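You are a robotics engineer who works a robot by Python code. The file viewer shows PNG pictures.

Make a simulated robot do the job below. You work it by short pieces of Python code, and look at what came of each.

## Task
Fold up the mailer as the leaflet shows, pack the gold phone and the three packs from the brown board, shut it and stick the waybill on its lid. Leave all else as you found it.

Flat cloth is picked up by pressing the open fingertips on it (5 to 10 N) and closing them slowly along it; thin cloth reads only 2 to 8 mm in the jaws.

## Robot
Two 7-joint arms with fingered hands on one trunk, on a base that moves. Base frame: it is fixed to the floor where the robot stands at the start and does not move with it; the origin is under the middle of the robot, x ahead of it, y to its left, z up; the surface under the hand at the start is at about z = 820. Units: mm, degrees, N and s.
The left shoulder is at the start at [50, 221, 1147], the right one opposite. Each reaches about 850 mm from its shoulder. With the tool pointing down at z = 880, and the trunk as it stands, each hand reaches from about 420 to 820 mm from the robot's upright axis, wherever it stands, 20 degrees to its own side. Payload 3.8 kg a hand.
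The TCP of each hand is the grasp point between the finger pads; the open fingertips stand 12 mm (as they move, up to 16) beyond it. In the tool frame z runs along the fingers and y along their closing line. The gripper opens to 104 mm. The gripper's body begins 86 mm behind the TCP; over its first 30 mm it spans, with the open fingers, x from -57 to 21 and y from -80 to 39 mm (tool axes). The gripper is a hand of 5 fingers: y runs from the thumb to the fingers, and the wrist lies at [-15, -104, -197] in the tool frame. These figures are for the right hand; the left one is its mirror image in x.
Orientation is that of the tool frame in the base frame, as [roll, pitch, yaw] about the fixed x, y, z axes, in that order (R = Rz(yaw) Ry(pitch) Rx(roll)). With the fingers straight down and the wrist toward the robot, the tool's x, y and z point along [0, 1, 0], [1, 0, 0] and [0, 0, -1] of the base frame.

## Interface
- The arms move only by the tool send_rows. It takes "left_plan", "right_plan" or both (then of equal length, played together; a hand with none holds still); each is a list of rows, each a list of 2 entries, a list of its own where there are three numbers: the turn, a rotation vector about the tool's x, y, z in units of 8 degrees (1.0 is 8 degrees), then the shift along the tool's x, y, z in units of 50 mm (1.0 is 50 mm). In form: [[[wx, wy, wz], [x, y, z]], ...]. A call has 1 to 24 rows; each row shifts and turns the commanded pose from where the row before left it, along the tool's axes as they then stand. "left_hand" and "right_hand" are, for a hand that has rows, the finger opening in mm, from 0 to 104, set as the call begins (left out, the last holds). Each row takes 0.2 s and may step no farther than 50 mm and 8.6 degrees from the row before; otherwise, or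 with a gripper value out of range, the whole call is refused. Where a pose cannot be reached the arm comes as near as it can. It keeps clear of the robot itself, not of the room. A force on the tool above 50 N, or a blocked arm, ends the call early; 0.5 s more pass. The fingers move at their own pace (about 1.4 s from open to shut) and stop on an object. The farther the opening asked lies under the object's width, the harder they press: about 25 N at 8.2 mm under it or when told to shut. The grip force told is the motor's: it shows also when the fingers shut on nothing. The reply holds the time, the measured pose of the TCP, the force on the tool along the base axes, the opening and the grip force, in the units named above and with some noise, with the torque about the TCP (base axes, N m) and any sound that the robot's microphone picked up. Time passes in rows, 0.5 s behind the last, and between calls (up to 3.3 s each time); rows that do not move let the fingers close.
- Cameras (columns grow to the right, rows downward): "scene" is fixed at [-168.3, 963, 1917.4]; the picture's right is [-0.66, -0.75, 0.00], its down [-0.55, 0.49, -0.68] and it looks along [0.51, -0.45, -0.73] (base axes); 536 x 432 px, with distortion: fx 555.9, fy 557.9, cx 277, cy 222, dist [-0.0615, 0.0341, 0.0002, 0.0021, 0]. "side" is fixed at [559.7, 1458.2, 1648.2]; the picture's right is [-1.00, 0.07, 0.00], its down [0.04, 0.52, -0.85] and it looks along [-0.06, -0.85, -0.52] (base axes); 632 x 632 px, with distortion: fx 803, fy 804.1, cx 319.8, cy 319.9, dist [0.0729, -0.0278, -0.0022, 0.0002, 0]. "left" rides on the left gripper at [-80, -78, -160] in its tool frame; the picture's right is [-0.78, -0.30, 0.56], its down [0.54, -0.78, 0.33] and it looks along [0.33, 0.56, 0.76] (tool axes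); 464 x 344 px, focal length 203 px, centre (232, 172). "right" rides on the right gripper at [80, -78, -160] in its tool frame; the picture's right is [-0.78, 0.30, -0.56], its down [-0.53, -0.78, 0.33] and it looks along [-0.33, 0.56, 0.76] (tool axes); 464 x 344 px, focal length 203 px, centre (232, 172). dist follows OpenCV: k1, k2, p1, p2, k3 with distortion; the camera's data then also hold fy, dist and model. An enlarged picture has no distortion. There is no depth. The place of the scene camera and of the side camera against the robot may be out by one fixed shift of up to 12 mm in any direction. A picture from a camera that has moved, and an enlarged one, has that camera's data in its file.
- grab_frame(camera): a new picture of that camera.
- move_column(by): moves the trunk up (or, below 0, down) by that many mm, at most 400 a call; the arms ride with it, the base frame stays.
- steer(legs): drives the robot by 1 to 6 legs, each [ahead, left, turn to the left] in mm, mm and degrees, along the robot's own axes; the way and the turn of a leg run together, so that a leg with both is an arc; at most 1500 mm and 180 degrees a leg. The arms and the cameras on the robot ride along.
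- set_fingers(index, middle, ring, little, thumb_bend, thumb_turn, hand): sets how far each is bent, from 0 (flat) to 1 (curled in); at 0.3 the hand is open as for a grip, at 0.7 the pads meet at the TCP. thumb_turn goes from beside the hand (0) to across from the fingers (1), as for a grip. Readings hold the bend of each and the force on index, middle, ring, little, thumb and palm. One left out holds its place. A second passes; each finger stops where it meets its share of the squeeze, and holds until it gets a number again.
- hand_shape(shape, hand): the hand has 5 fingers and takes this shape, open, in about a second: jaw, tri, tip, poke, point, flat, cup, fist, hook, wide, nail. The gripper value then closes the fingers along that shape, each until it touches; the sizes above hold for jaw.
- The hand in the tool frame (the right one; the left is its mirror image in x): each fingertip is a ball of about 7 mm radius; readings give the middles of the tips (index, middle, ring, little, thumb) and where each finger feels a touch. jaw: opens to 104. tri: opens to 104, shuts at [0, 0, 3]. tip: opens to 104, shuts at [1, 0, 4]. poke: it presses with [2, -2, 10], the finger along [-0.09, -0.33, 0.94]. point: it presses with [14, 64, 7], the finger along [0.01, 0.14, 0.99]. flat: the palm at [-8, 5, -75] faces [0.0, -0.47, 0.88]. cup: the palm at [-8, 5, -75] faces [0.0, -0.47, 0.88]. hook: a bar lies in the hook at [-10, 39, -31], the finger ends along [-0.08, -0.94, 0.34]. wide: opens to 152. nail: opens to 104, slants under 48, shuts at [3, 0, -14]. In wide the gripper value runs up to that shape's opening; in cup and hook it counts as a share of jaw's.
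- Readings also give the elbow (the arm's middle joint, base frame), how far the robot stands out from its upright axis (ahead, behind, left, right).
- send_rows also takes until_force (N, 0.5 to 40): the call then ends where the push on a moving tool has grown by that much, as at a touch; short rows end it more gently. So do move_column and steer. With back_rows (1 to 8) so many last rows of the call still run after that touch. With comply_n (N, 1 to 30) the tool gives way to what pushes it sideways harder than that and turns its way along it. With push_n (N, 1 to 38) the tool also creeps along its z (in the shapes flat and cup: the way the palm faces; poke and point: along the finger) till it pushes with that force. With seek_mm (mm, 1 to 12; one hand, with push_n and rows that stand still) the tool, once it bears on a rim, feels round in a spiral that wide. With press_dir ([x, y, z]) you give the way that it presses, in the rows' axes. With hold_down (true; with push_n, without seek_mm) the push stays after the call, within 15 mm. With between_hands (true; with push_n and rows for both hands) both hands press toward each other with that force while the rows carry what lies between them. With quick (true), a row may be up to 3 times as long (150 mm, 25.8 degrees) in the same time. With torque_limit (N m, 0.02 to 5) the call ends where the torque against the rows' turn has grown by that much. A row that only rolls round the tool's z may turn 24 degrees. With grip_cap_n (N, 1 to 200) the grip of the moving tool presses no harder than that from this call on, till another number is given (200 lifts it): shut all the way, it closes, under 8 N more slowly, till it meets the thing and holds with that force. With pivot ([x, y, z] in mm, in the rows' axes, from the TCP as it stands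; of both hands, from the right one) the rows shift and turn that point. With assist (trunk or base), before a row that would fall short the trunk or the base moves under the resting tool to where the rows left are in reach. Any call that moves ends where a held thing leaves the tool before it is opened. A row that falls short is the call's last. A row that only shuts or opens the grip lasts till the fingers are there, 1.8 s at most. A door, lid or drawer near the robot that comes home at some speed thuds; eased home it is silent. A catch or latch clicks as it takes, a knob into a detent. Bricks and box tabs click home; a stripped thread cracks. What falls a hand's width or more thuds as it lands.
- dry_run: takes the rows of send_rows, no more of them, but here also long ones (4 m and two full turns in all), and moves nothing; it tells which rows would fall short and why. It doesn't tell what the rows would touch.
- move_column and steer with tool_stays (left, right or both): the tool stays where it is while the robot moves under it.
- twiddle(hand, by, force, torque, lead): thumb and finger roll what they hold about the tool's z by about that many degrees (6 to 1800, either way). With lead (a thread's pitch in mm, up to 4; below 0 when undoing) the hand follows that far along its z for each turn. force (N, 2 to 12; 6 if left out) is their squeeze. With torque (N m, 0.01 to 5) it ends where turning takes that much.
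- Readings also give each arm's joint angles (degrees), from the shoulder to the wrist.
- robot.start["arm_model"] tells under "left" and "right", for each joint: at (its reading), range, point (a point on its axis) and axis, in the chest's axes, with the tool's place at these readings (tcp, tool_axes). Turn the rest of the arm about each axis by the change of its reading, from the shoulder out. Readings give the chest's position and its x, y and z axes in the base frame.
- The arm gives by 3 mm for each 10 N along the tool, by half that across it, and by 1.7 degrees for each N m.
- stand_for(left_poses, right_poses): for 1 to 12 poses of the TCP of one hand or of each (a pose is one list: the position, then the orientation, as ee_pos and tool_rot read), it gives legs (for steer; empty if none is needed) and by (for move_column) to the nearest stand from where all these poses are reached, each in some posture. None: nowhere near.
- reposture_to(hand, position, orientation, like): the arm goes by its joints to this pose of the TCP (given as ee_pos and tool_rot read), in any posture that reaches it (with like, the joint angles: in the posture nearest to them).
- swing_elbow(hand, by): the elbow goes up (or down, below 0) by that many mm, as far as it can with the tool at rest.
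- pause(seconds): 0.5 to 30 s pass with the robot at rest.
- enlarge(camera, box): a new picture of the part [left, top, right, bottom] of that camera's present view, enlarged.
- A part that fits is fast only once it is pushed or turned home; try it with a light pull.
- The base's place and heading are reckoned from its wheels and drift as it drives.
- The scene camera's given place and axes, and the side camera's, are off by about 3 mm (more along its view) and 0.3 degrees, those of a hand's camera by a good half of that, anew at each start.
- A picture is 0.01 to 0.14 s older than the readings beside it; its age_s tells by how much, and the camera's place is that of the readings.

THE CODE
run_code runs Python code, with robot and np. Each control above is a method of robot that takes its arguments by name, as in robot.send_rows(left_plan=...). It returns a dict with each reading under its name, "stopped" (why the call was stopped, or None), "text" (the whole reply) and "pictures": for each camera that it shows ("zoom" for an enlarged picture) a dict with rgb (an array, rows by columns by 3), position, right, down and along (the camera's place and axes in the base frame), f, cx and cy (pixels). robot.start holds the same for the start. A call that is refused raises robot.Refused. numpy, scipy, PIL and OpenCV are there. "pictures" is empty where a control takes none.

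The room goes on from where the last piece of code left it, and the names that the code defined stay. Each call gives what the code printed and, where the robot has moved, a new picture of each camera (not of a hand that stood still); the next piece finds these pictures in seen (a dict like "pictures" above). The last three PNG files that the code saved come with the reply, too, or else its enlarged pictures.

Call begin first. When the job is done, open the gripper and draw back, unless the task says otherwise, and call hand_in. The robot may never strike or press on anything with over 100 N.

Request:
begin()

```text
The code runs in /workdir/runs/start0.
time_s: 0.0
left_ee_pos: [391.4, 450.0, 1079.6]
left_tool_rot: [-180.0, 0.0, 90.1]
left_ft_force: [-0.1, 0.0, 0.1]
left_moment: [-0.04, 0.02, -0.03]
left_finger_gap: 103.8
left_gripper_force: 0.1
left_shape: jaw
left_bend: [0.3, 0.3, 0.3, 0.3, 0.3, 0.97]
left_finger forces: [0.0, 0.1, 0.0, 0.1, 0.0, 0.0]
left_fingertips: [[-5.6, 58.2, 2.7], [11.3, 59.2, 4.3], [28.6, 59.6, -0.5], [42.8, 56.9, -18.9], [-0.1, -58.9, 2.5]]
left_joint angles: [13.2, 59.6, 41.5, 119.7, 69.9, -106.9, 8.2]
left_elbow: [84.5, 483.8, 1017.2]
right_ee_pos: [555.9, 14.9, 1122.6]
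right_tool_rot: [-180.0, 0.0, 90.0]
right_ft_force: [0.4, 0.3, 0.5]
right_moment: [-0.01, -0.02, -0.01]
right_finger_gap: 103.7
right_gripper_force: 0.0
right_shape: jaw
right_bend: [0.3, 0.3, 0.3, 0.3, 0.3, 0.97]
right_finger forces: [0.0, 0.0, 0.0, 0.1, 0.1, 0.1]
right_fingertips: [[6.3, 57.3, 3.1], [-11.3, 59.3, 4.0], [-27.5, 59.3, 0.0], [-43.0, 56.9, -19.8], [-0.2, -58.6, 1.9]]
right_joint angles: [105.5, 17.0, -70.2, 87.4, -118.9, 97.8, -116.7]
right_elbow: [332.3, -280.1, 1195.6]
trunk travel left (down, up): [-225.0, 231.0]
robot x, y, heading: [-0.4, 3.6, -0.0]
stands out: [632.0, 322.0, 550.0, 352.0]
chest position: [11.6, -0.4, 1152.1]
chest axes: [[0.99, 0.0, -0.1411], [0.0, 1.0, -0.0001], [0.1411, 0.0001, 0.99]]
at 0 s; pictures: scene, right, left, side
```

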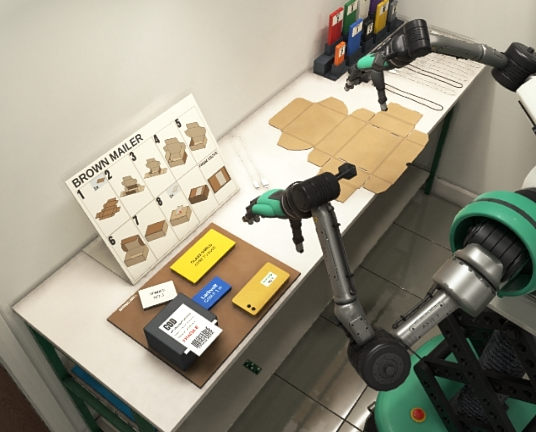

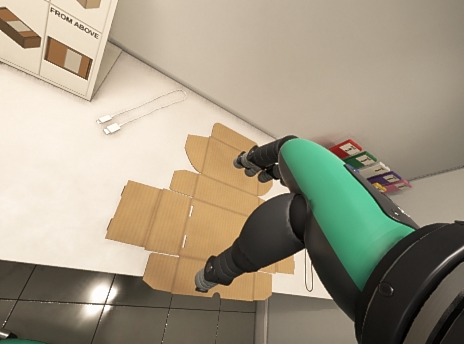

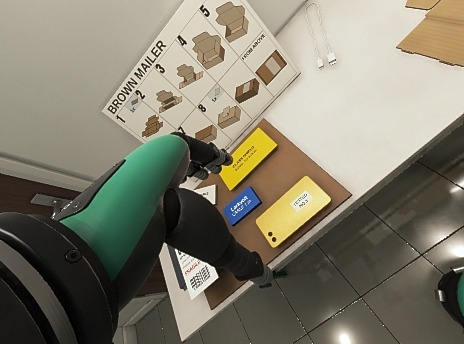

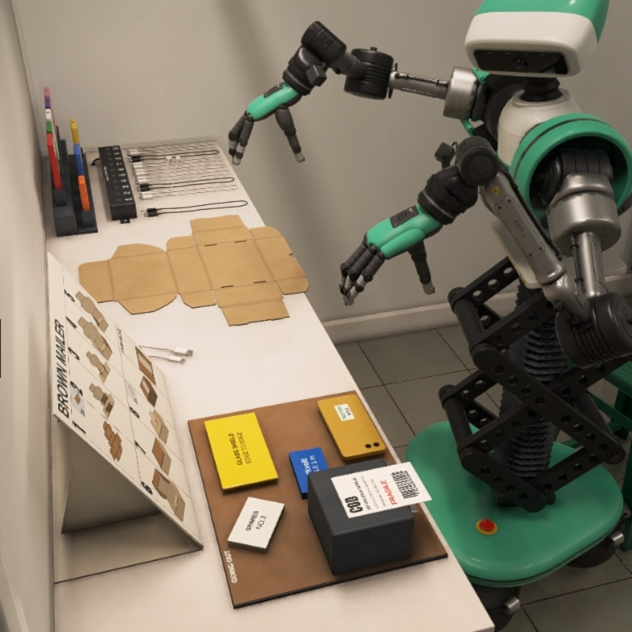

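```python
from PIL import Image
import cv2, json
print(robot.start.keys())
r=robot.enlarge(camera="scene", box=[60,85,245,290])
print(r.keys()); print(r['text'])
for k,v in r['pictures'].items():
    print(k, v['rgb'].shape, {a:b for a,b in v.items() if a!='rgb'})
r=robot.enlarge(camera="left", box=[95,0,310,165])
r=robot.enlarge(camera="scene", box=[255,80,440,215])
print(robot.start['arm_model'])
import os; print(os.listdir('.'))
```

```text
dict_keys(['stopped', 'text', 'time_s', 'left_ee_pos', 'left_tool_rot', 'left_ft_force', 'left_moment', 'left_finger_gap', 'left_gripper_force', 'left_shape', 'left_bend', 'left_finger forces', 'left_fingertips', 'left_joint angles', 'left_elbow', 'right_ee_pos', 'right_tool_rot', 'right_ft_force', 'right_moment', 'right_finger_gap', 'right_gripper_force', 'right_shape', 'right_bend', 'right_finger forces', 'right_fingertips', 'right_joint angles', 'right_elbow', 'trunk travel left (down, up)', 'robot x, y, heading', 'stands out', 'chest position', 'chest axes', 'pictures', 'arm_model'])
dict_keys(['stopped', 'text', '2.10 times; it has an f, cx and cy of its own', 'pictures'])
2.10 times; it has an f, cx and cy of its own
zoom (434, 536, 3) {'position': array([-168.3,  963. , 1917.4]), 'right': array([-0.6644, -0.7473,  0.    ]), 'down': array([-0.5465,  0.4859, -0.6821]), 'along': array([ 0.5097, -0.4532, -0.7313]), 'f': 1165.7, 'cx': 532.4, 'cy': 290.2, 'age_s': 0.019}
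{'left': {'at': [13.22, 59.58, 41.49, 119.71, 69.92, -106.91, 8.18], 'range': [[-66.0, 170.0], [-23.0, 147.0], [-147.0, 147.0], [2.0, 144.0], [-164.0, 164.0], [-115.0, 115.0], [-172.0, 172.0]], 'point': [[39.7, 151.9, 0.2], [39.7, 221.0, 0.3], [49.8, 296.5, -42.9], [91.2, 482.7, -122.1], [151.5, 495.5, -32.2], [254.6, 465.2, 163.2], [293.6, 465.1, 124.4]], 'axis': [[0.0, -1.0, -0.0001], [0.9735, 0.0, 0.2288], [-0.1159, -0.8624, 0.4928], [0.7928, -0.3792, -0.4772], [-0.4624, 0.1361, -0.8762], [-0.1009, -0.9898, -0.1005], [-0.7084, 0.0005, 0.7058]], 'slides': [False, False, False, False, False, False, False], 'tcp': [385.8, 450.0, -17.3], 'tool_axes': [[0.0005, 1.0, -0.0002], [0.99, -0.0005, 0.141], [0.141, -0.0003, -0.99]]}, 'right': {'at': [105.48, 17.04, -70.2, 87.35, -118.93, 97.84, -116.69], 'range': [[-66.0, 170.0], [-23.0, 147.0], [-147.0, 147.0], [2.0, 144.0], [-164.0, 164.0], [-115.0, 115.0], [-172.0, 172.0]], 'point': [[39.7, -152.2, 0.2], [39.7, -221.2, 0.2], [120.4, -246.9, 22.6], [313.9, -280.2, 86.6], [363.7, -197.2, 136.8], [412.3, 0.2, 228.6], [451.2, 0.2, 189.8]], 'axis': [[0.0, -1.0, -0.0001], [0.2672, 0.0001, -0.9636], [0.9213, -0.2931, 0.2554], [-0.3471, -0.324, 0.8801], [0.2175, 0.885, 0.4116], [-0.6305, 0.4493, -0.6329], [0.7085, 0.0001, -0.7058]], 'slides': [False, False, False, False, False, False, False], 'tcp': [543.5, 15.2, 48.1], 'tool_axes': [[0.0001, 1.0, 0.0002], [0.99, -0.0001, 0.1411], [0.1411, 0.0001, -0.99]]}}
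['now.json', '.link', '.new', '.mark', '.shown', 'printed.txt', 'pics']
at 0 s; pictures: 002_zoom.png, 003_zoom.png, 004_zoom.png
```

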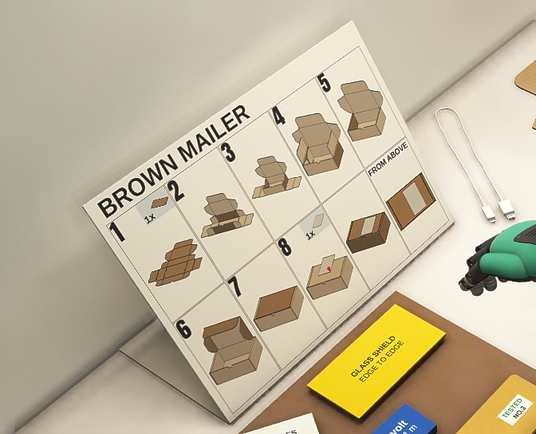

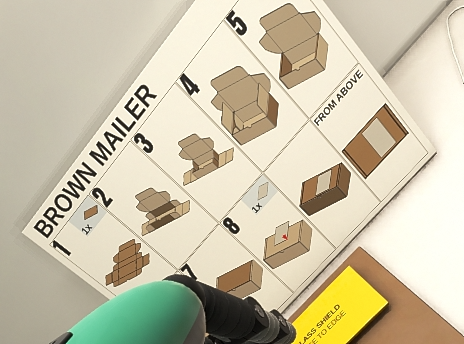

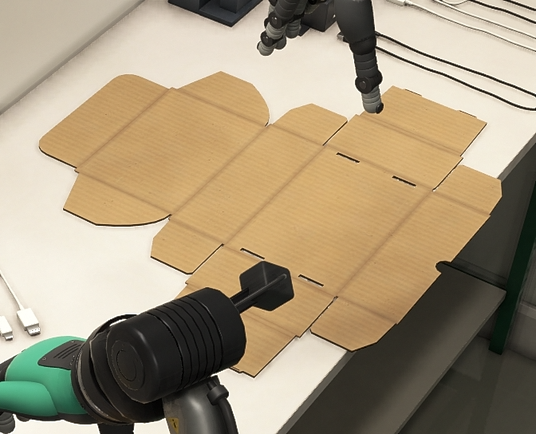

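```python
def zoom(cam, box, name=None, scale=1.5):
    r=robot.enlarge(camera=cam, box=[int(b) for b in box]); p=r['pictures']['zoom']
    if name:
        im=Image.fromarray(p['rgb']); 
        im=im.resize((int(im.width*scale),int(im.height*scale)),Image.LANCZOS); im.save(name+'.png')
    return p
zoom('scene',[85,160,160,235],'a',2)
zoom('scene',[140,110,215,185],'b',2)
zoom('scene',[100,200,175,275],'c',2)
```

```text
at 0 s; pictures: a.png, b.png, c.png
```

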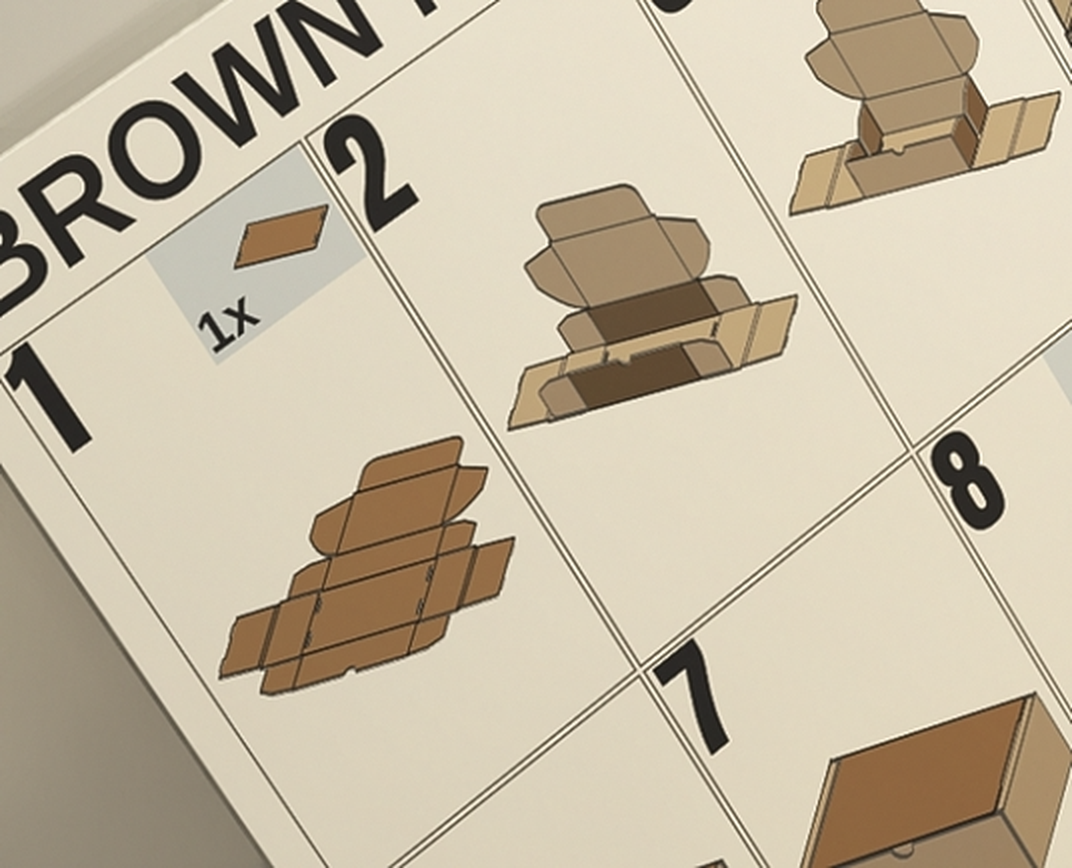

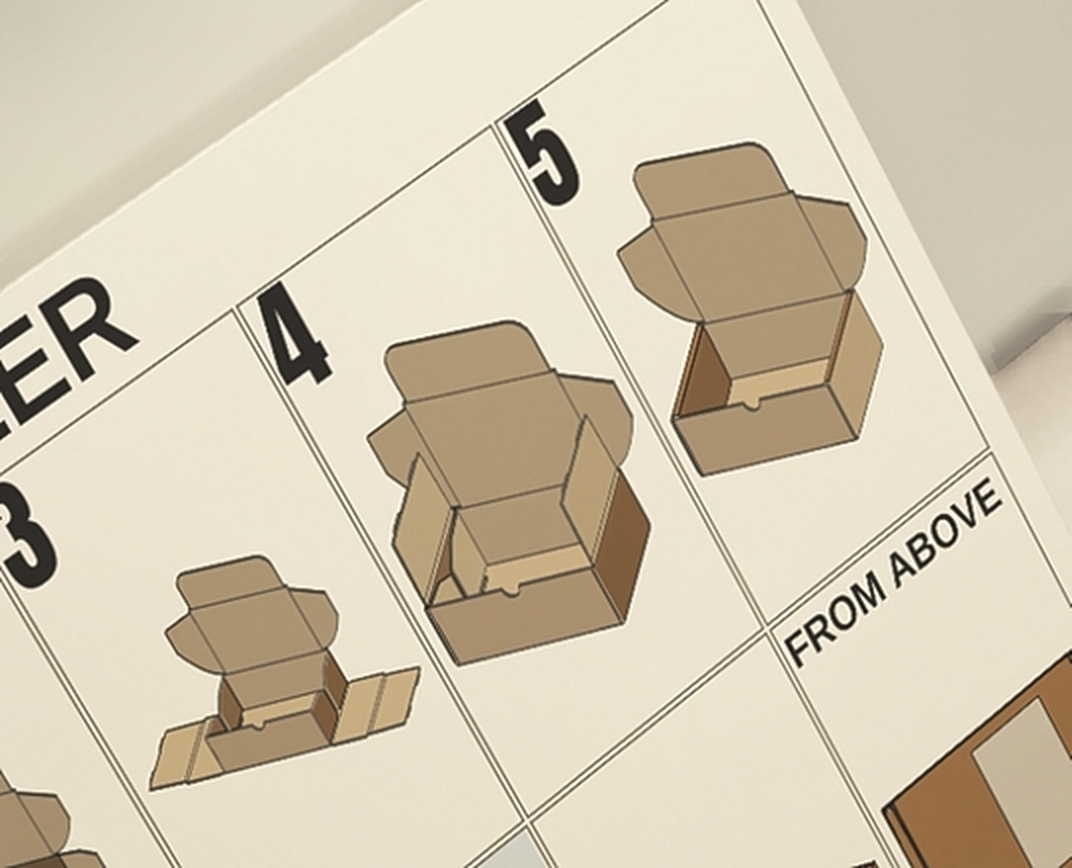

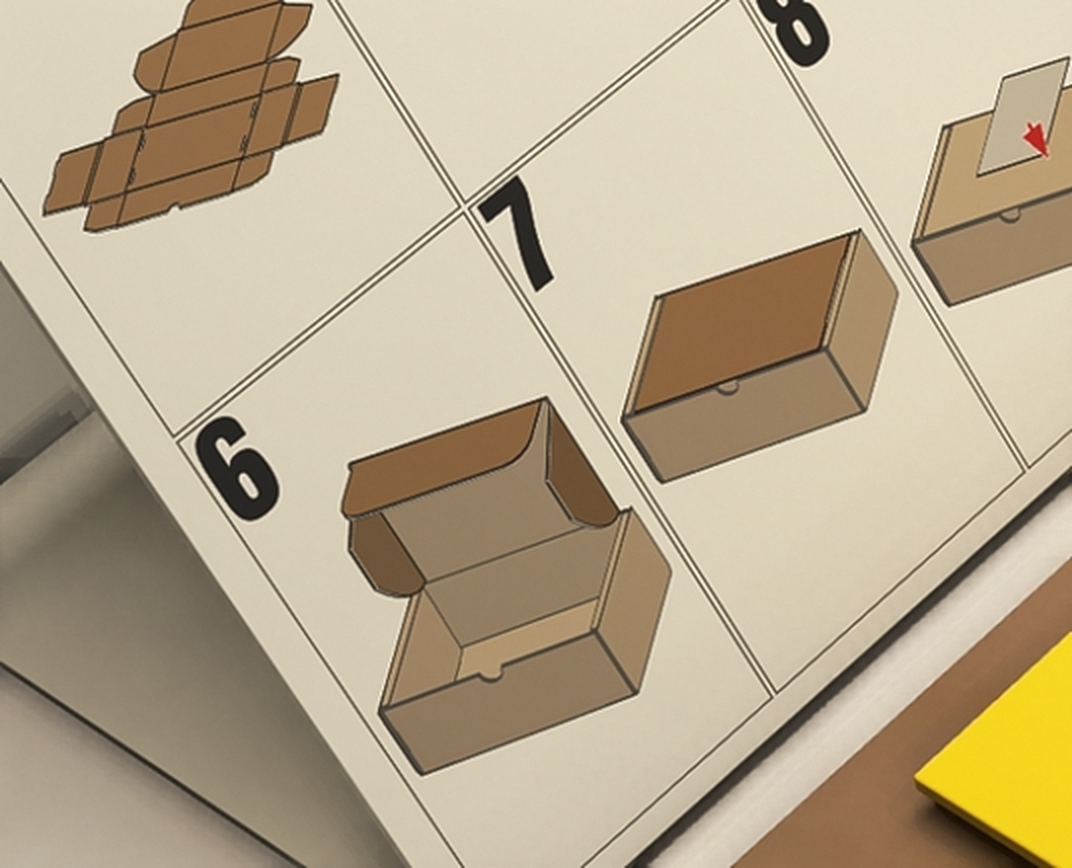

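```python
zoom('left',[135,55,215,140],'a',2.4)
zoom('left',[185,0,265,70],'b',2.4)
zoom('left',[205,45,305,135],'c',2.4)
```

```text
at 0 s; pictures: a.png, b.png, c.png
```

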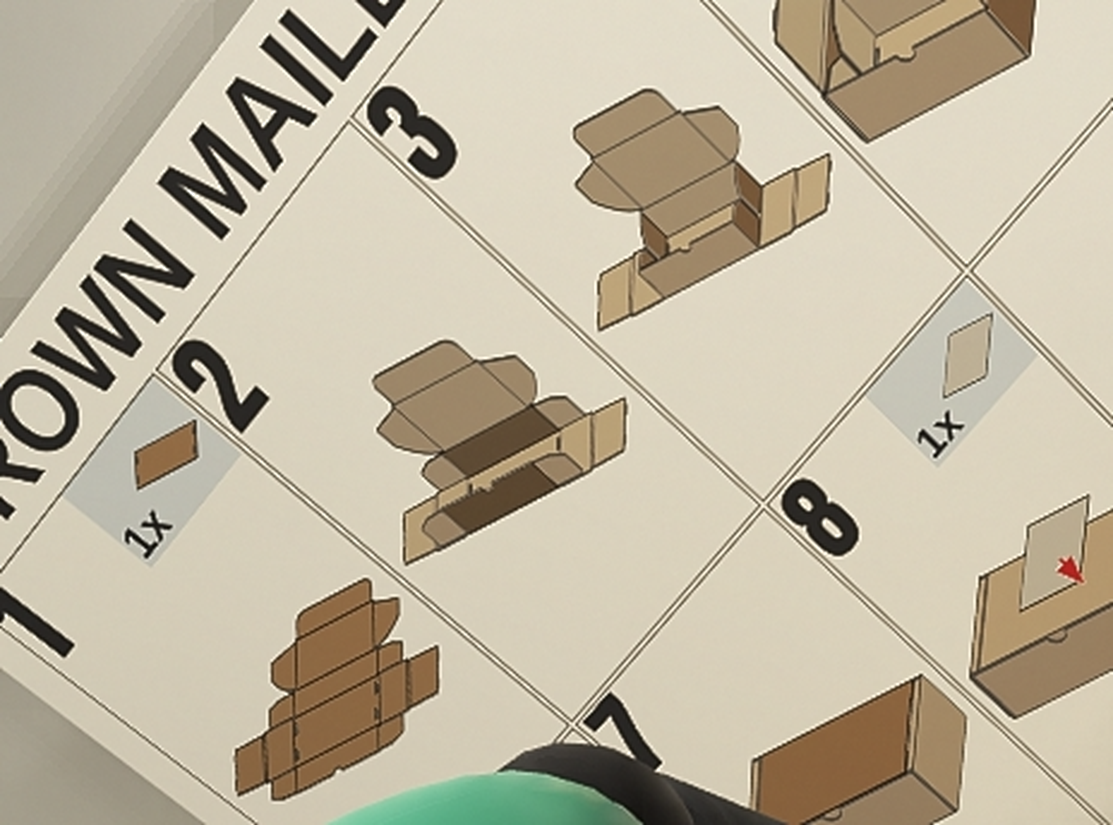

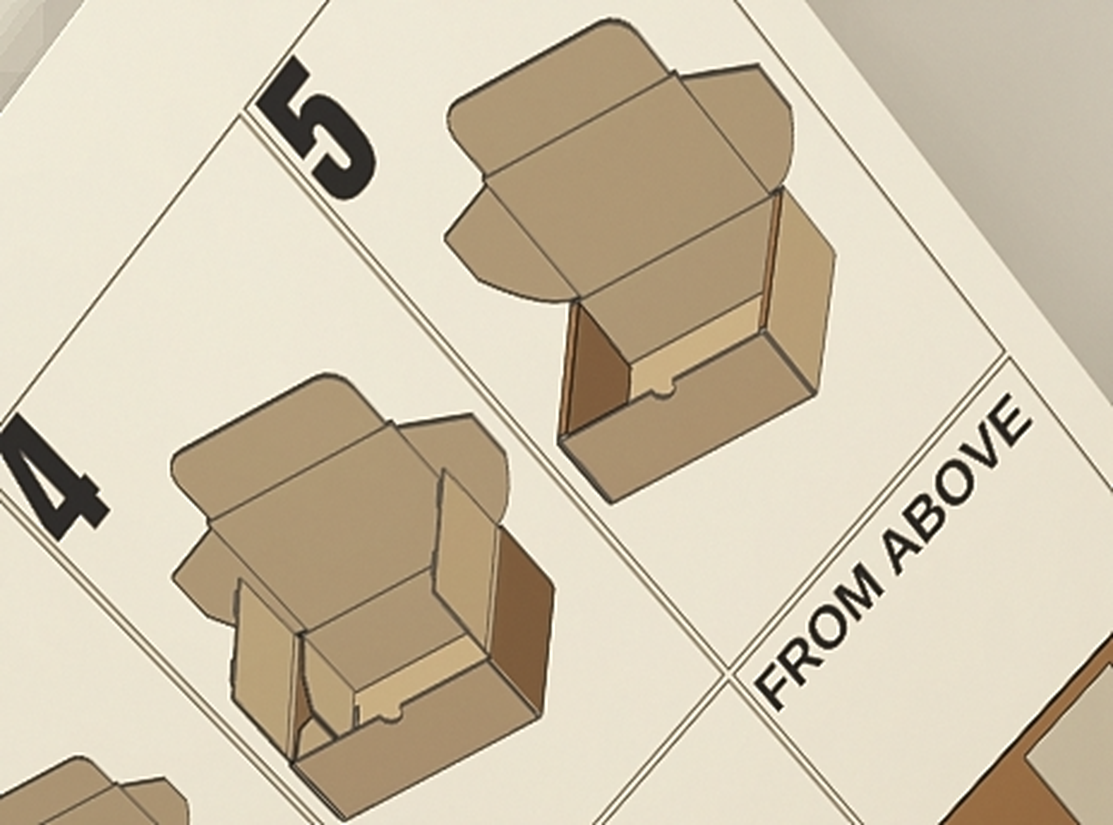

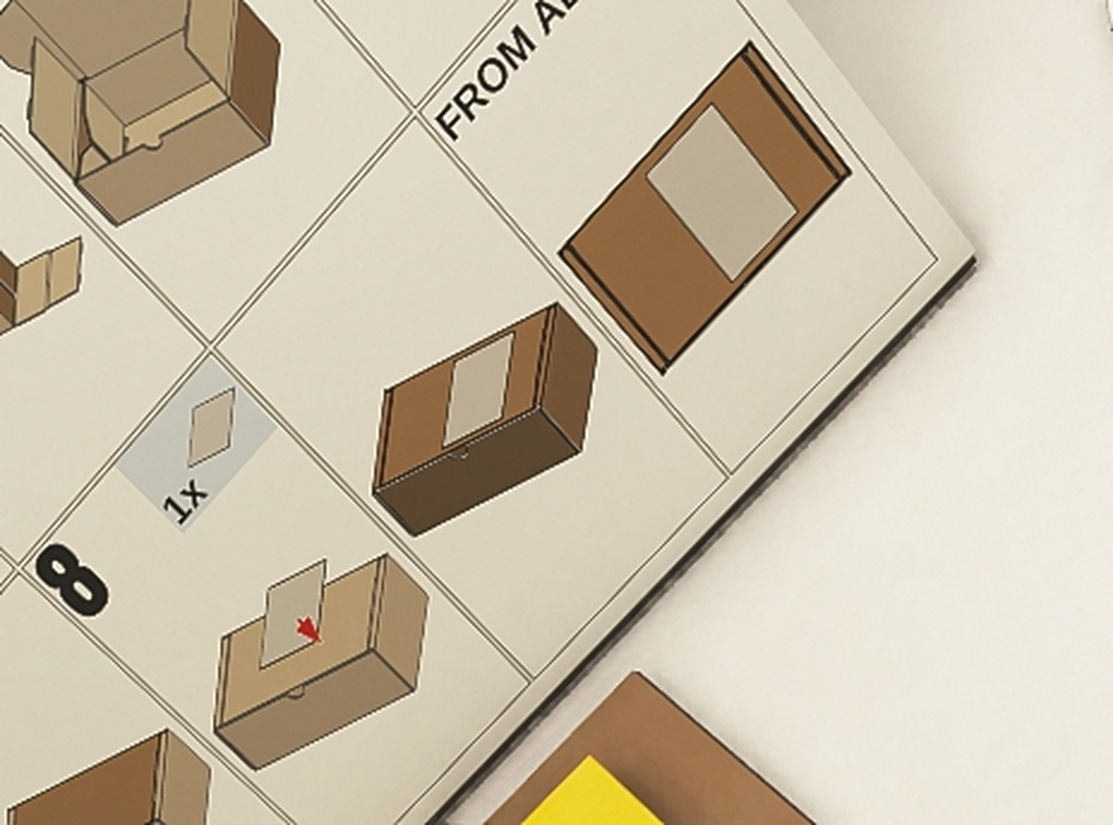

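```python
pa=zoom('side',[180,370,460,620],'a',1.6)
pb=zoom('side',[70,180,320,350],'b',1.8)
pc=zoom('scene',[100,215,310,400],'c',2)
print(open('now.json').read()[:1500]); print(os.listdir('pics'))
```

```text
{"scene": "pics/001_scene", "right": "pics/001_right", "left": "pics/001_left", "side": "pics/001_side"}
['011_zoom.png', '001_scene.png', '001_right.png', '007_zoom.json', '012_zoom.json', '004_zoom.png', '013_zoom.json', '008_zoom.png', '000_scene.png', '003_zoom.json', '005_zoom.png', '000_left.json', '001_right.json', '000_left.png', '002_zoom.json', '000_scene.json', '012_zoom.png', '011_zoom.json', '007_zoom.png', '001_side.png', '001_side.json', '010_zoom.json', '008_zoom.json', '009_zoom.png', '000_right.png', '001_left.png', '001_left.json', '006_zoom.json', '006_zoom.png', '004_zoom.json', '000_side.json', '010_zoom.png', '013_zoom.png', '003_zoom.png', '009_zoom.json', '002_zoom.png', '005_zoom.json', '001_scene.json', '000_right.json', '000_side.png']
at 0 s; pictures: a.png, b.png, c.png
```

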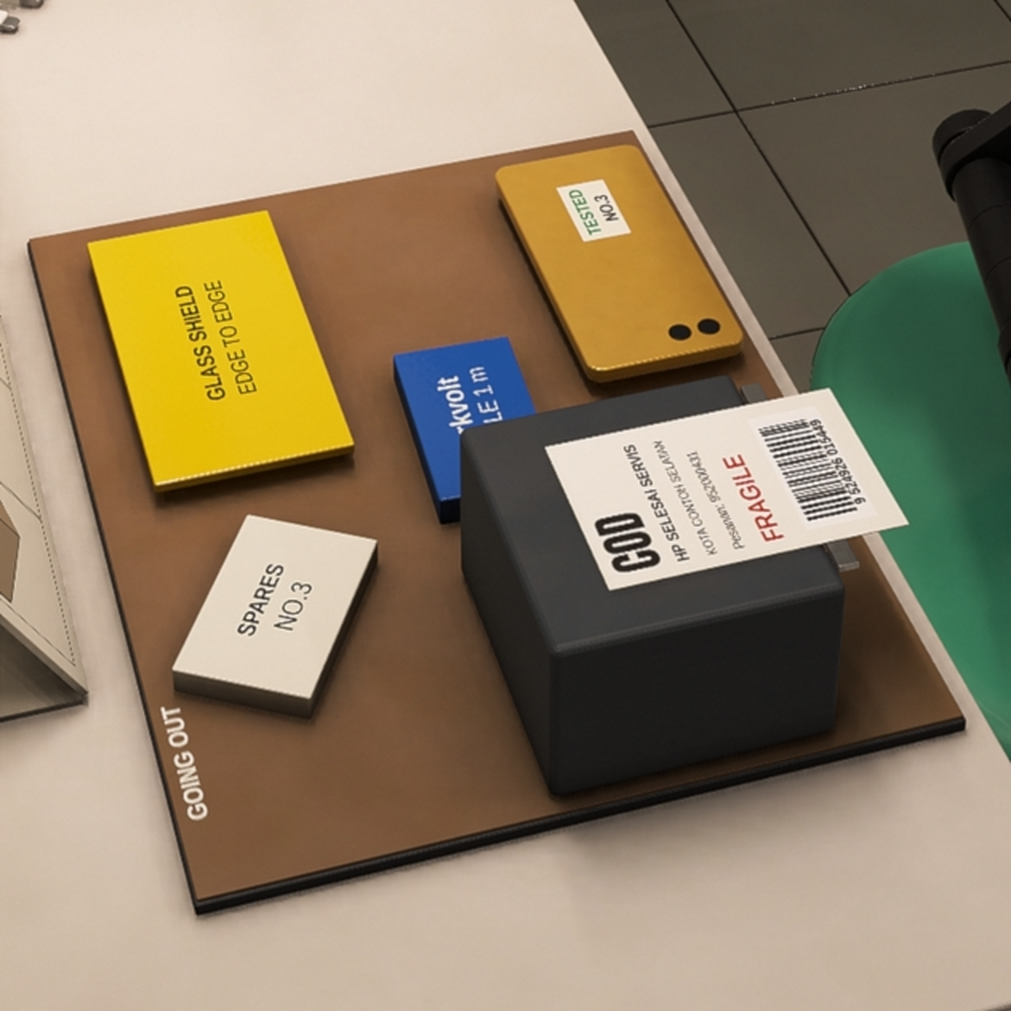

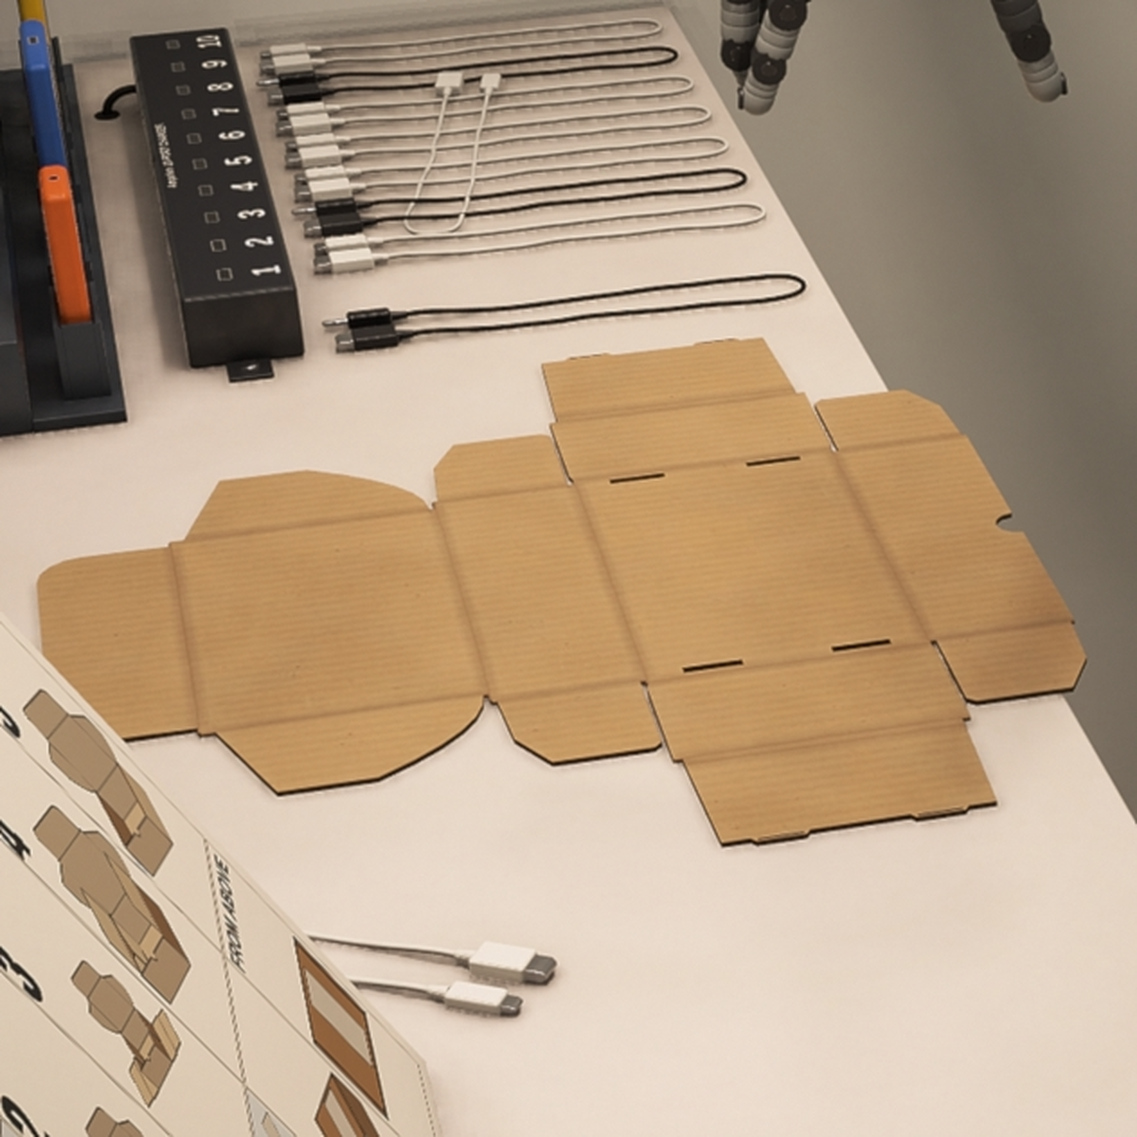

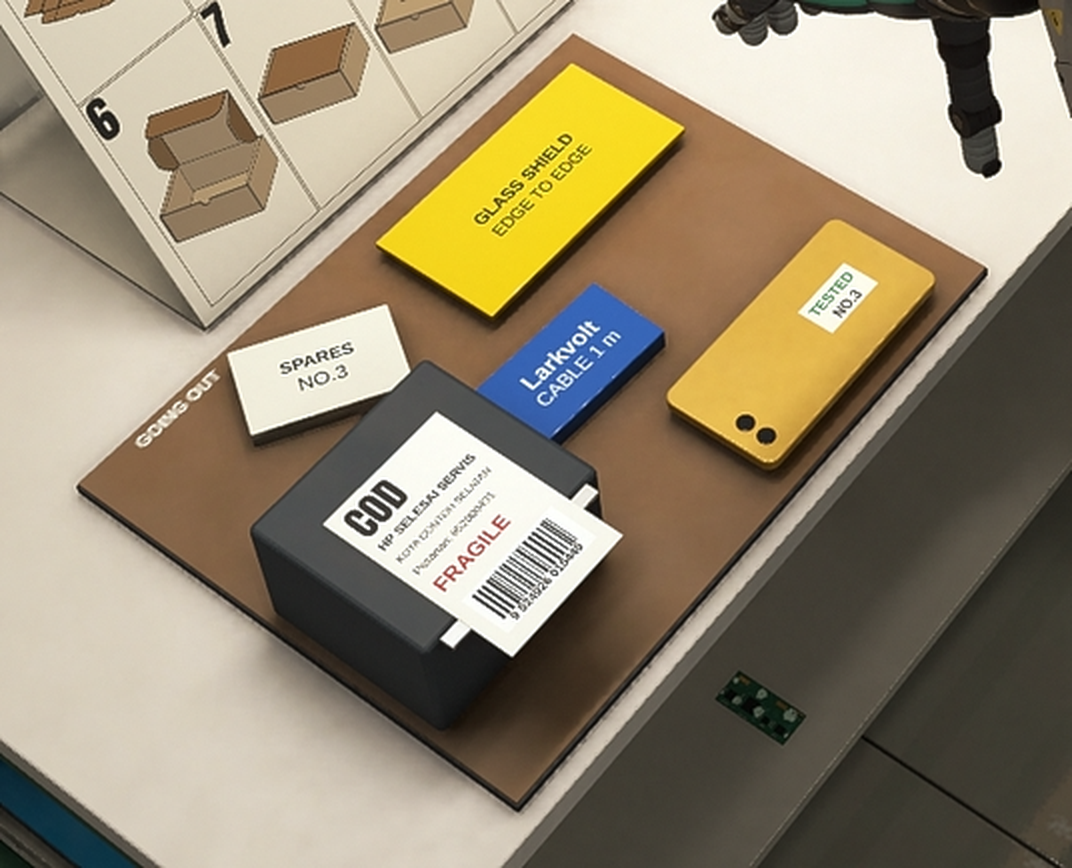

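```python
lib = r'''
import numpy as np, cv2, json, time
from PIL import Image, ImageDraw
from scipy.spatial.transform import Rotation as Rot
np.set_printoptions(precision=1, suppress=True, linewidth=150)
A=lambda *a: np.array(a,float)
def unit(v): v=np.array(v,float); return v/np.linalg.norm(v)
def camM(p):
    M=np.array([p['right'],p['down'],p['along']],float)
    u,s,vt=np.linalg.svd(M); return u@vt
def proj(p,P):
    P=np.asarray(P,float); q=(P-p['position'])@camM(p).T
    x=q[...,0]/q[...,2]; y=q[...,1]/q[...,2]
    if p.get('dist') is not None:
        k1,k2,p1,p2,k3=p['dist']; r2=x*x+y*y; g=1+k1*r2+k2*r2*r2+k3*r2**3
        x,y=x*g+2*p1*x*y+p2*(r2+2*x*x), y*g+p1*(r2+2*y*y)+2*p2*x*y
    return np.stack([p['f']*x+p['cx'], p.get('fy',p['f'])*y+p['cy']],-1)
def ray(p,u,v):
    x=(u-p['cx'])/p['f']; y=(v-p['cy'])/p.get('fy',p['f'])
    if p.get('dist') is not None:
        K=np.array([[p['f'],0,p['cx']],[0,p.get('fy',p['f']),p['cy']],[0,0,1]])
        x,y=cv2.undistortPoints(np.array([[[u,v]]],float),K,np.array(p['dist'],float))[0,0]
    return unit(camM(p).T@A(x,y,1))
def onz(p,u,v,z):
    d=ray(p,u,v); return p['position']+d*(z-p['position'][2])/d[2]
def tri(*obs):
    M=np.zeros((3,3)); b=np.zeros(3)
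    for p,u,v in obs:
        d=ray(p,u,v); Q=np.eye(3)-np.outer(d,d); M+=Q; b+=Q@p['position']
    X=np.linalg.solve(M,b)
    return X,[round(float(np.linalg.norm(np.cross(X-p['position'],ray(p,u,v)))),1) for p,u,v in obs]
def ortho(p,x0,x1,y0,y1,z,s=2.,name=None,grid=50):
    # up = +x, left = +y
    H=int((x1-x0)*s); W=int((y1-y0)*s)
    X,Y=np.meshgrid(x1-np.arange(H)/s, y1-np.arange(W)/s, indexing='ij')
    uv=proj(p,np.stack([X,Y,np.full_like(X,z)],-1)).astype(np.float32)
    im=cv2.remap(p['rgb'],uv[...,0],uv[...,1],cv2.INTER_CUBIC)
    if grid:
        ov=im.copy()
        for x in np.arange(np.ceil(x0/grid)*grid,x1,grid):
            r=int(round((x1-x)*s)); cv2.line(ov,(0,r),(W,r),(0,120,255),1); cv2.putText(im,str(int(x)),(2,r-2),0,0.45,(255,0,0),1); cv2.putText(ov,str(int(x)),(2,r-2),0,0.45,(255,0,0),1)
        for y in np.arange(np.ceil(y0/grid)*grid,y1,grid):
            c=int(round((y1-y)*s)); cv2.line(ov,(c,0),(c,H),(0,120,255),1); cv2.putText(im,str(int(y)),(c+2,12),0,0.45,(255,0,0),1); cv2.putText(ov,str(int(y)),(c+2,12),0,0.45,(255,0,0),1)
        im=cv2.addWeighted(im,0.65,ov,0.35,0)
    if name: Image.fromarray(im).save(name+'.png')
    return im
'''
open('lib1.py','w').write(lib); exec(lib)
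S0=robot.start['pictures']
print({k:v for k,v in S0['scene'].items() if k!='rgb'})
ps=zoom('scene',[255,80,440,215]); pr=zoom('right',[95,110,305,310])
ortho(pb,380,940,-260,240,822,2,'a')
ortho(ps,380,940,-260,240,822,2,'b')
ortho(pr,380,940,-260,240,822,2,'c')
```

```text
{'position': array([-168.3,  963. , 1917.4]), 'right': array([-0.7, -0.7,  0. ]), 'down': array([-0.5,  0.5, -0.7]), 'along': array([ 0.5, -0.5, -0.7]), 'f': 555.9, 'cx': 277.0, 'cy': 222.0, 'fy': 557.9, 'dist': array([-0.1,  0. ,  0. ,  0. ,  0. ]), 'model': 'radial', 'age_s': 0.019}
at 0 s; pictures: a.png, b.png, c.png
```

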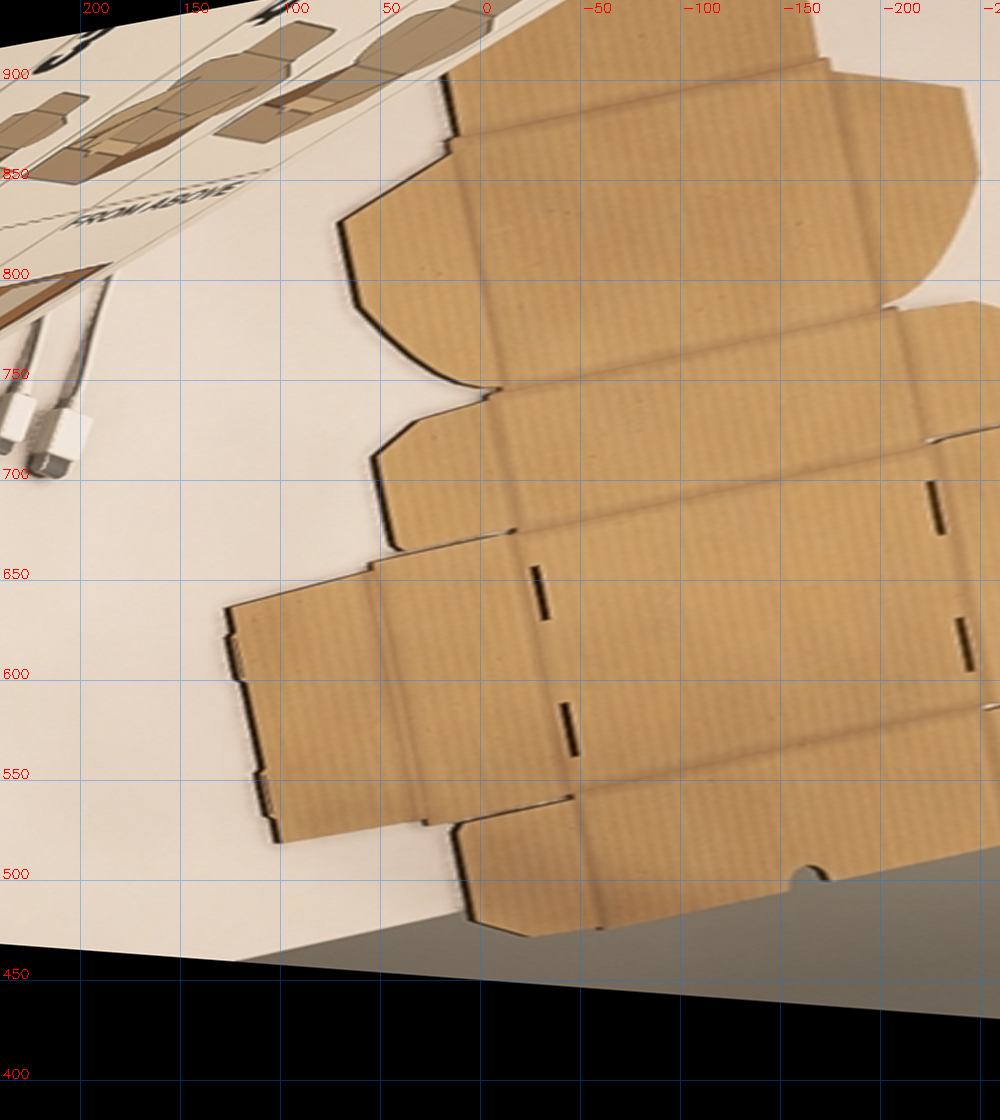

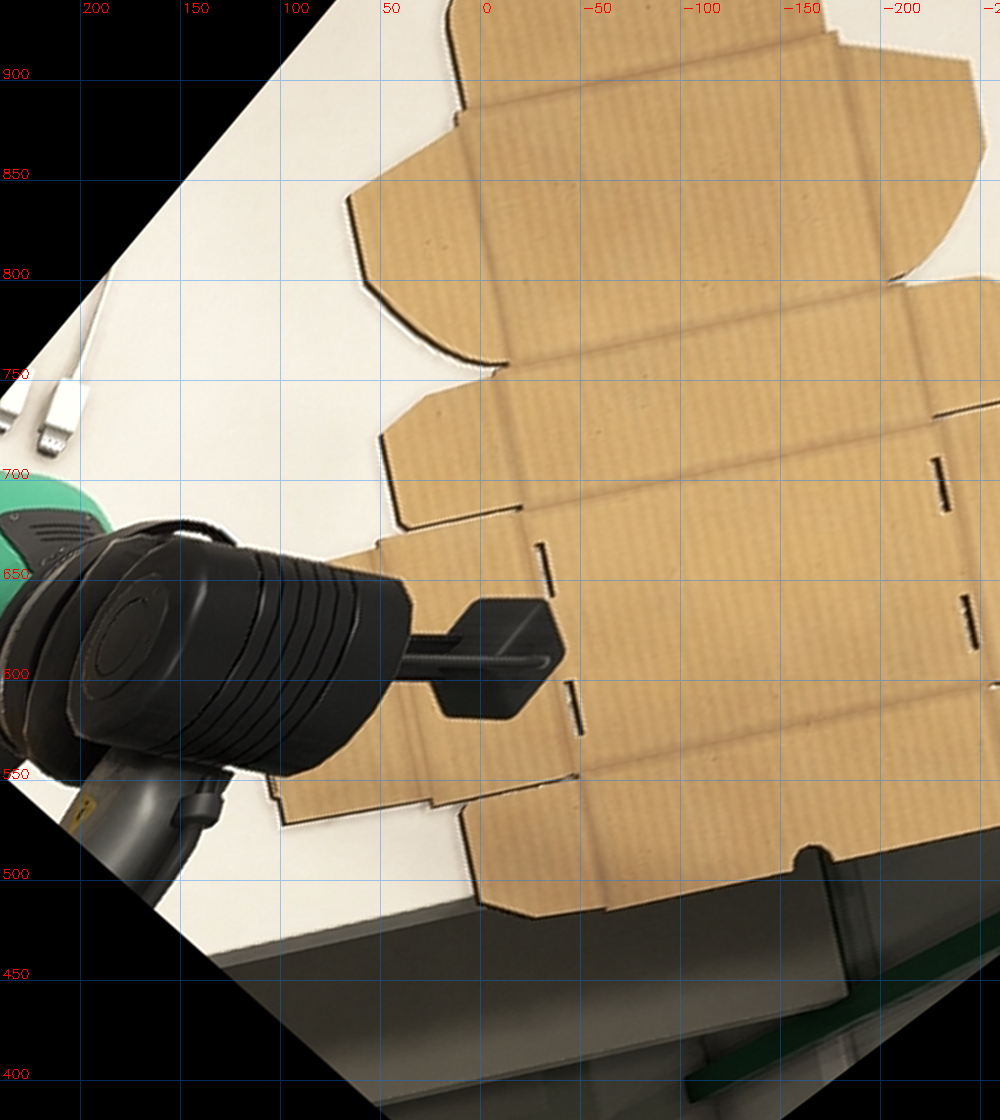

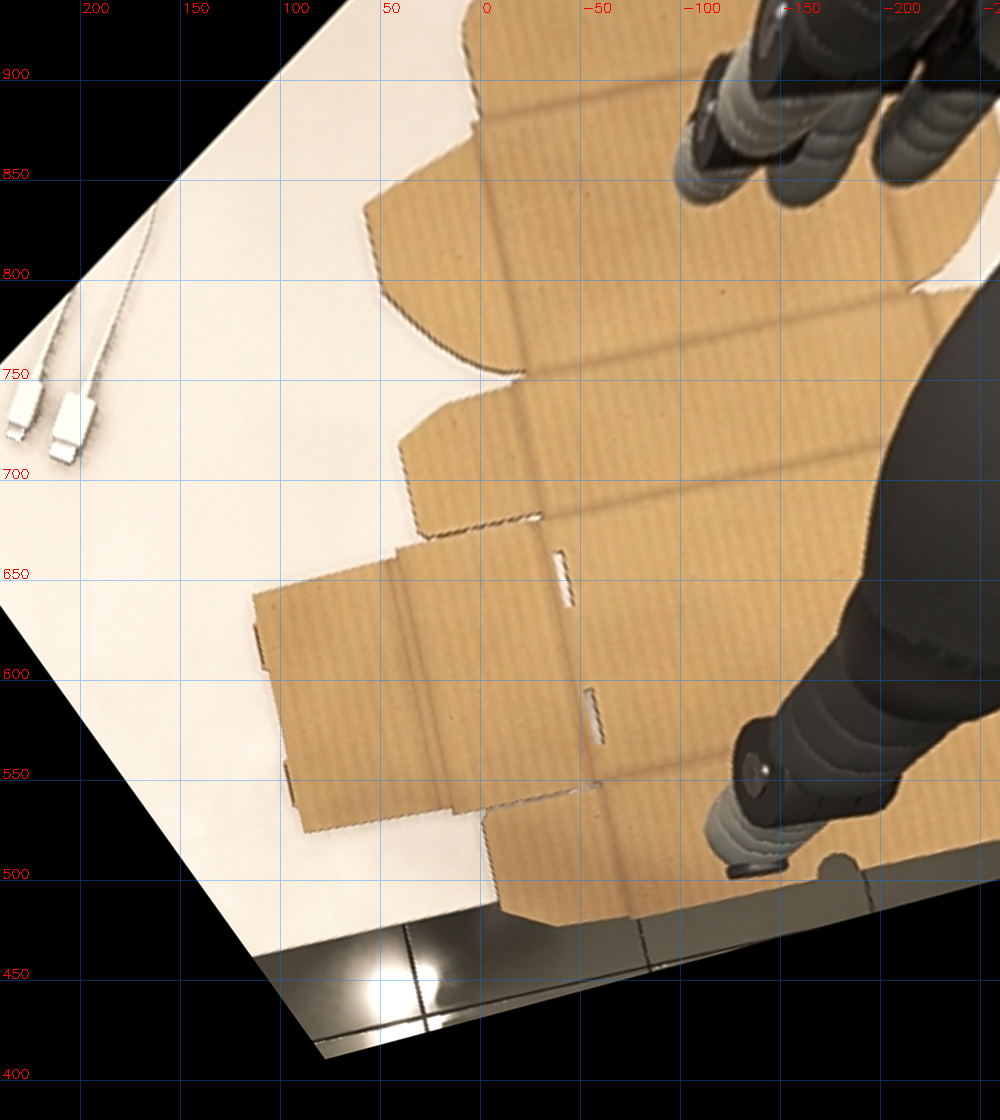

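```python
lib2=r'''
def Rz(a): return Rot.from_euler('z',a,degrees=True).as_matrix()
def Rx(a): return Rot.from_euler('x',a,degrees=True).as_matrix()
def Ry(a): return Rot.from_euler('y',a,degrees=True).as_matrix()
def Rv(ax,a): return Rot.from_rotvec(unit(ax)*np.radians(a)).as_matrix()
def reframe(p,R,o):
    # camera expressed in frame with axes R (columns) and origin o
    q=dict(p); q['position']=R.T@(np.array(p['position'])-o)
    for k in ('right','down','along'): q[k]=R.T@np.array(p[k])
    return q
'''
open('lib2.py','w').write(lib2); exec(lib2)
RT=Rz(12.0)
ortho(reframe(S0['scene'],RT,A(0,0,0)),300,1150,-1000,900,820,0.7,'a',100)
ortho(reframe(S0['side'],RT,A(0,0,0)),300,1150,-1000,900,820,0.7,'b',100)
ortho(reframe(S0['side'],RT,A(0,0,0)),-600,1150,-1400,600,0,0.5,'c',200)
```

```text
at 0 s; pictures: a.png, b.png, c.png
```

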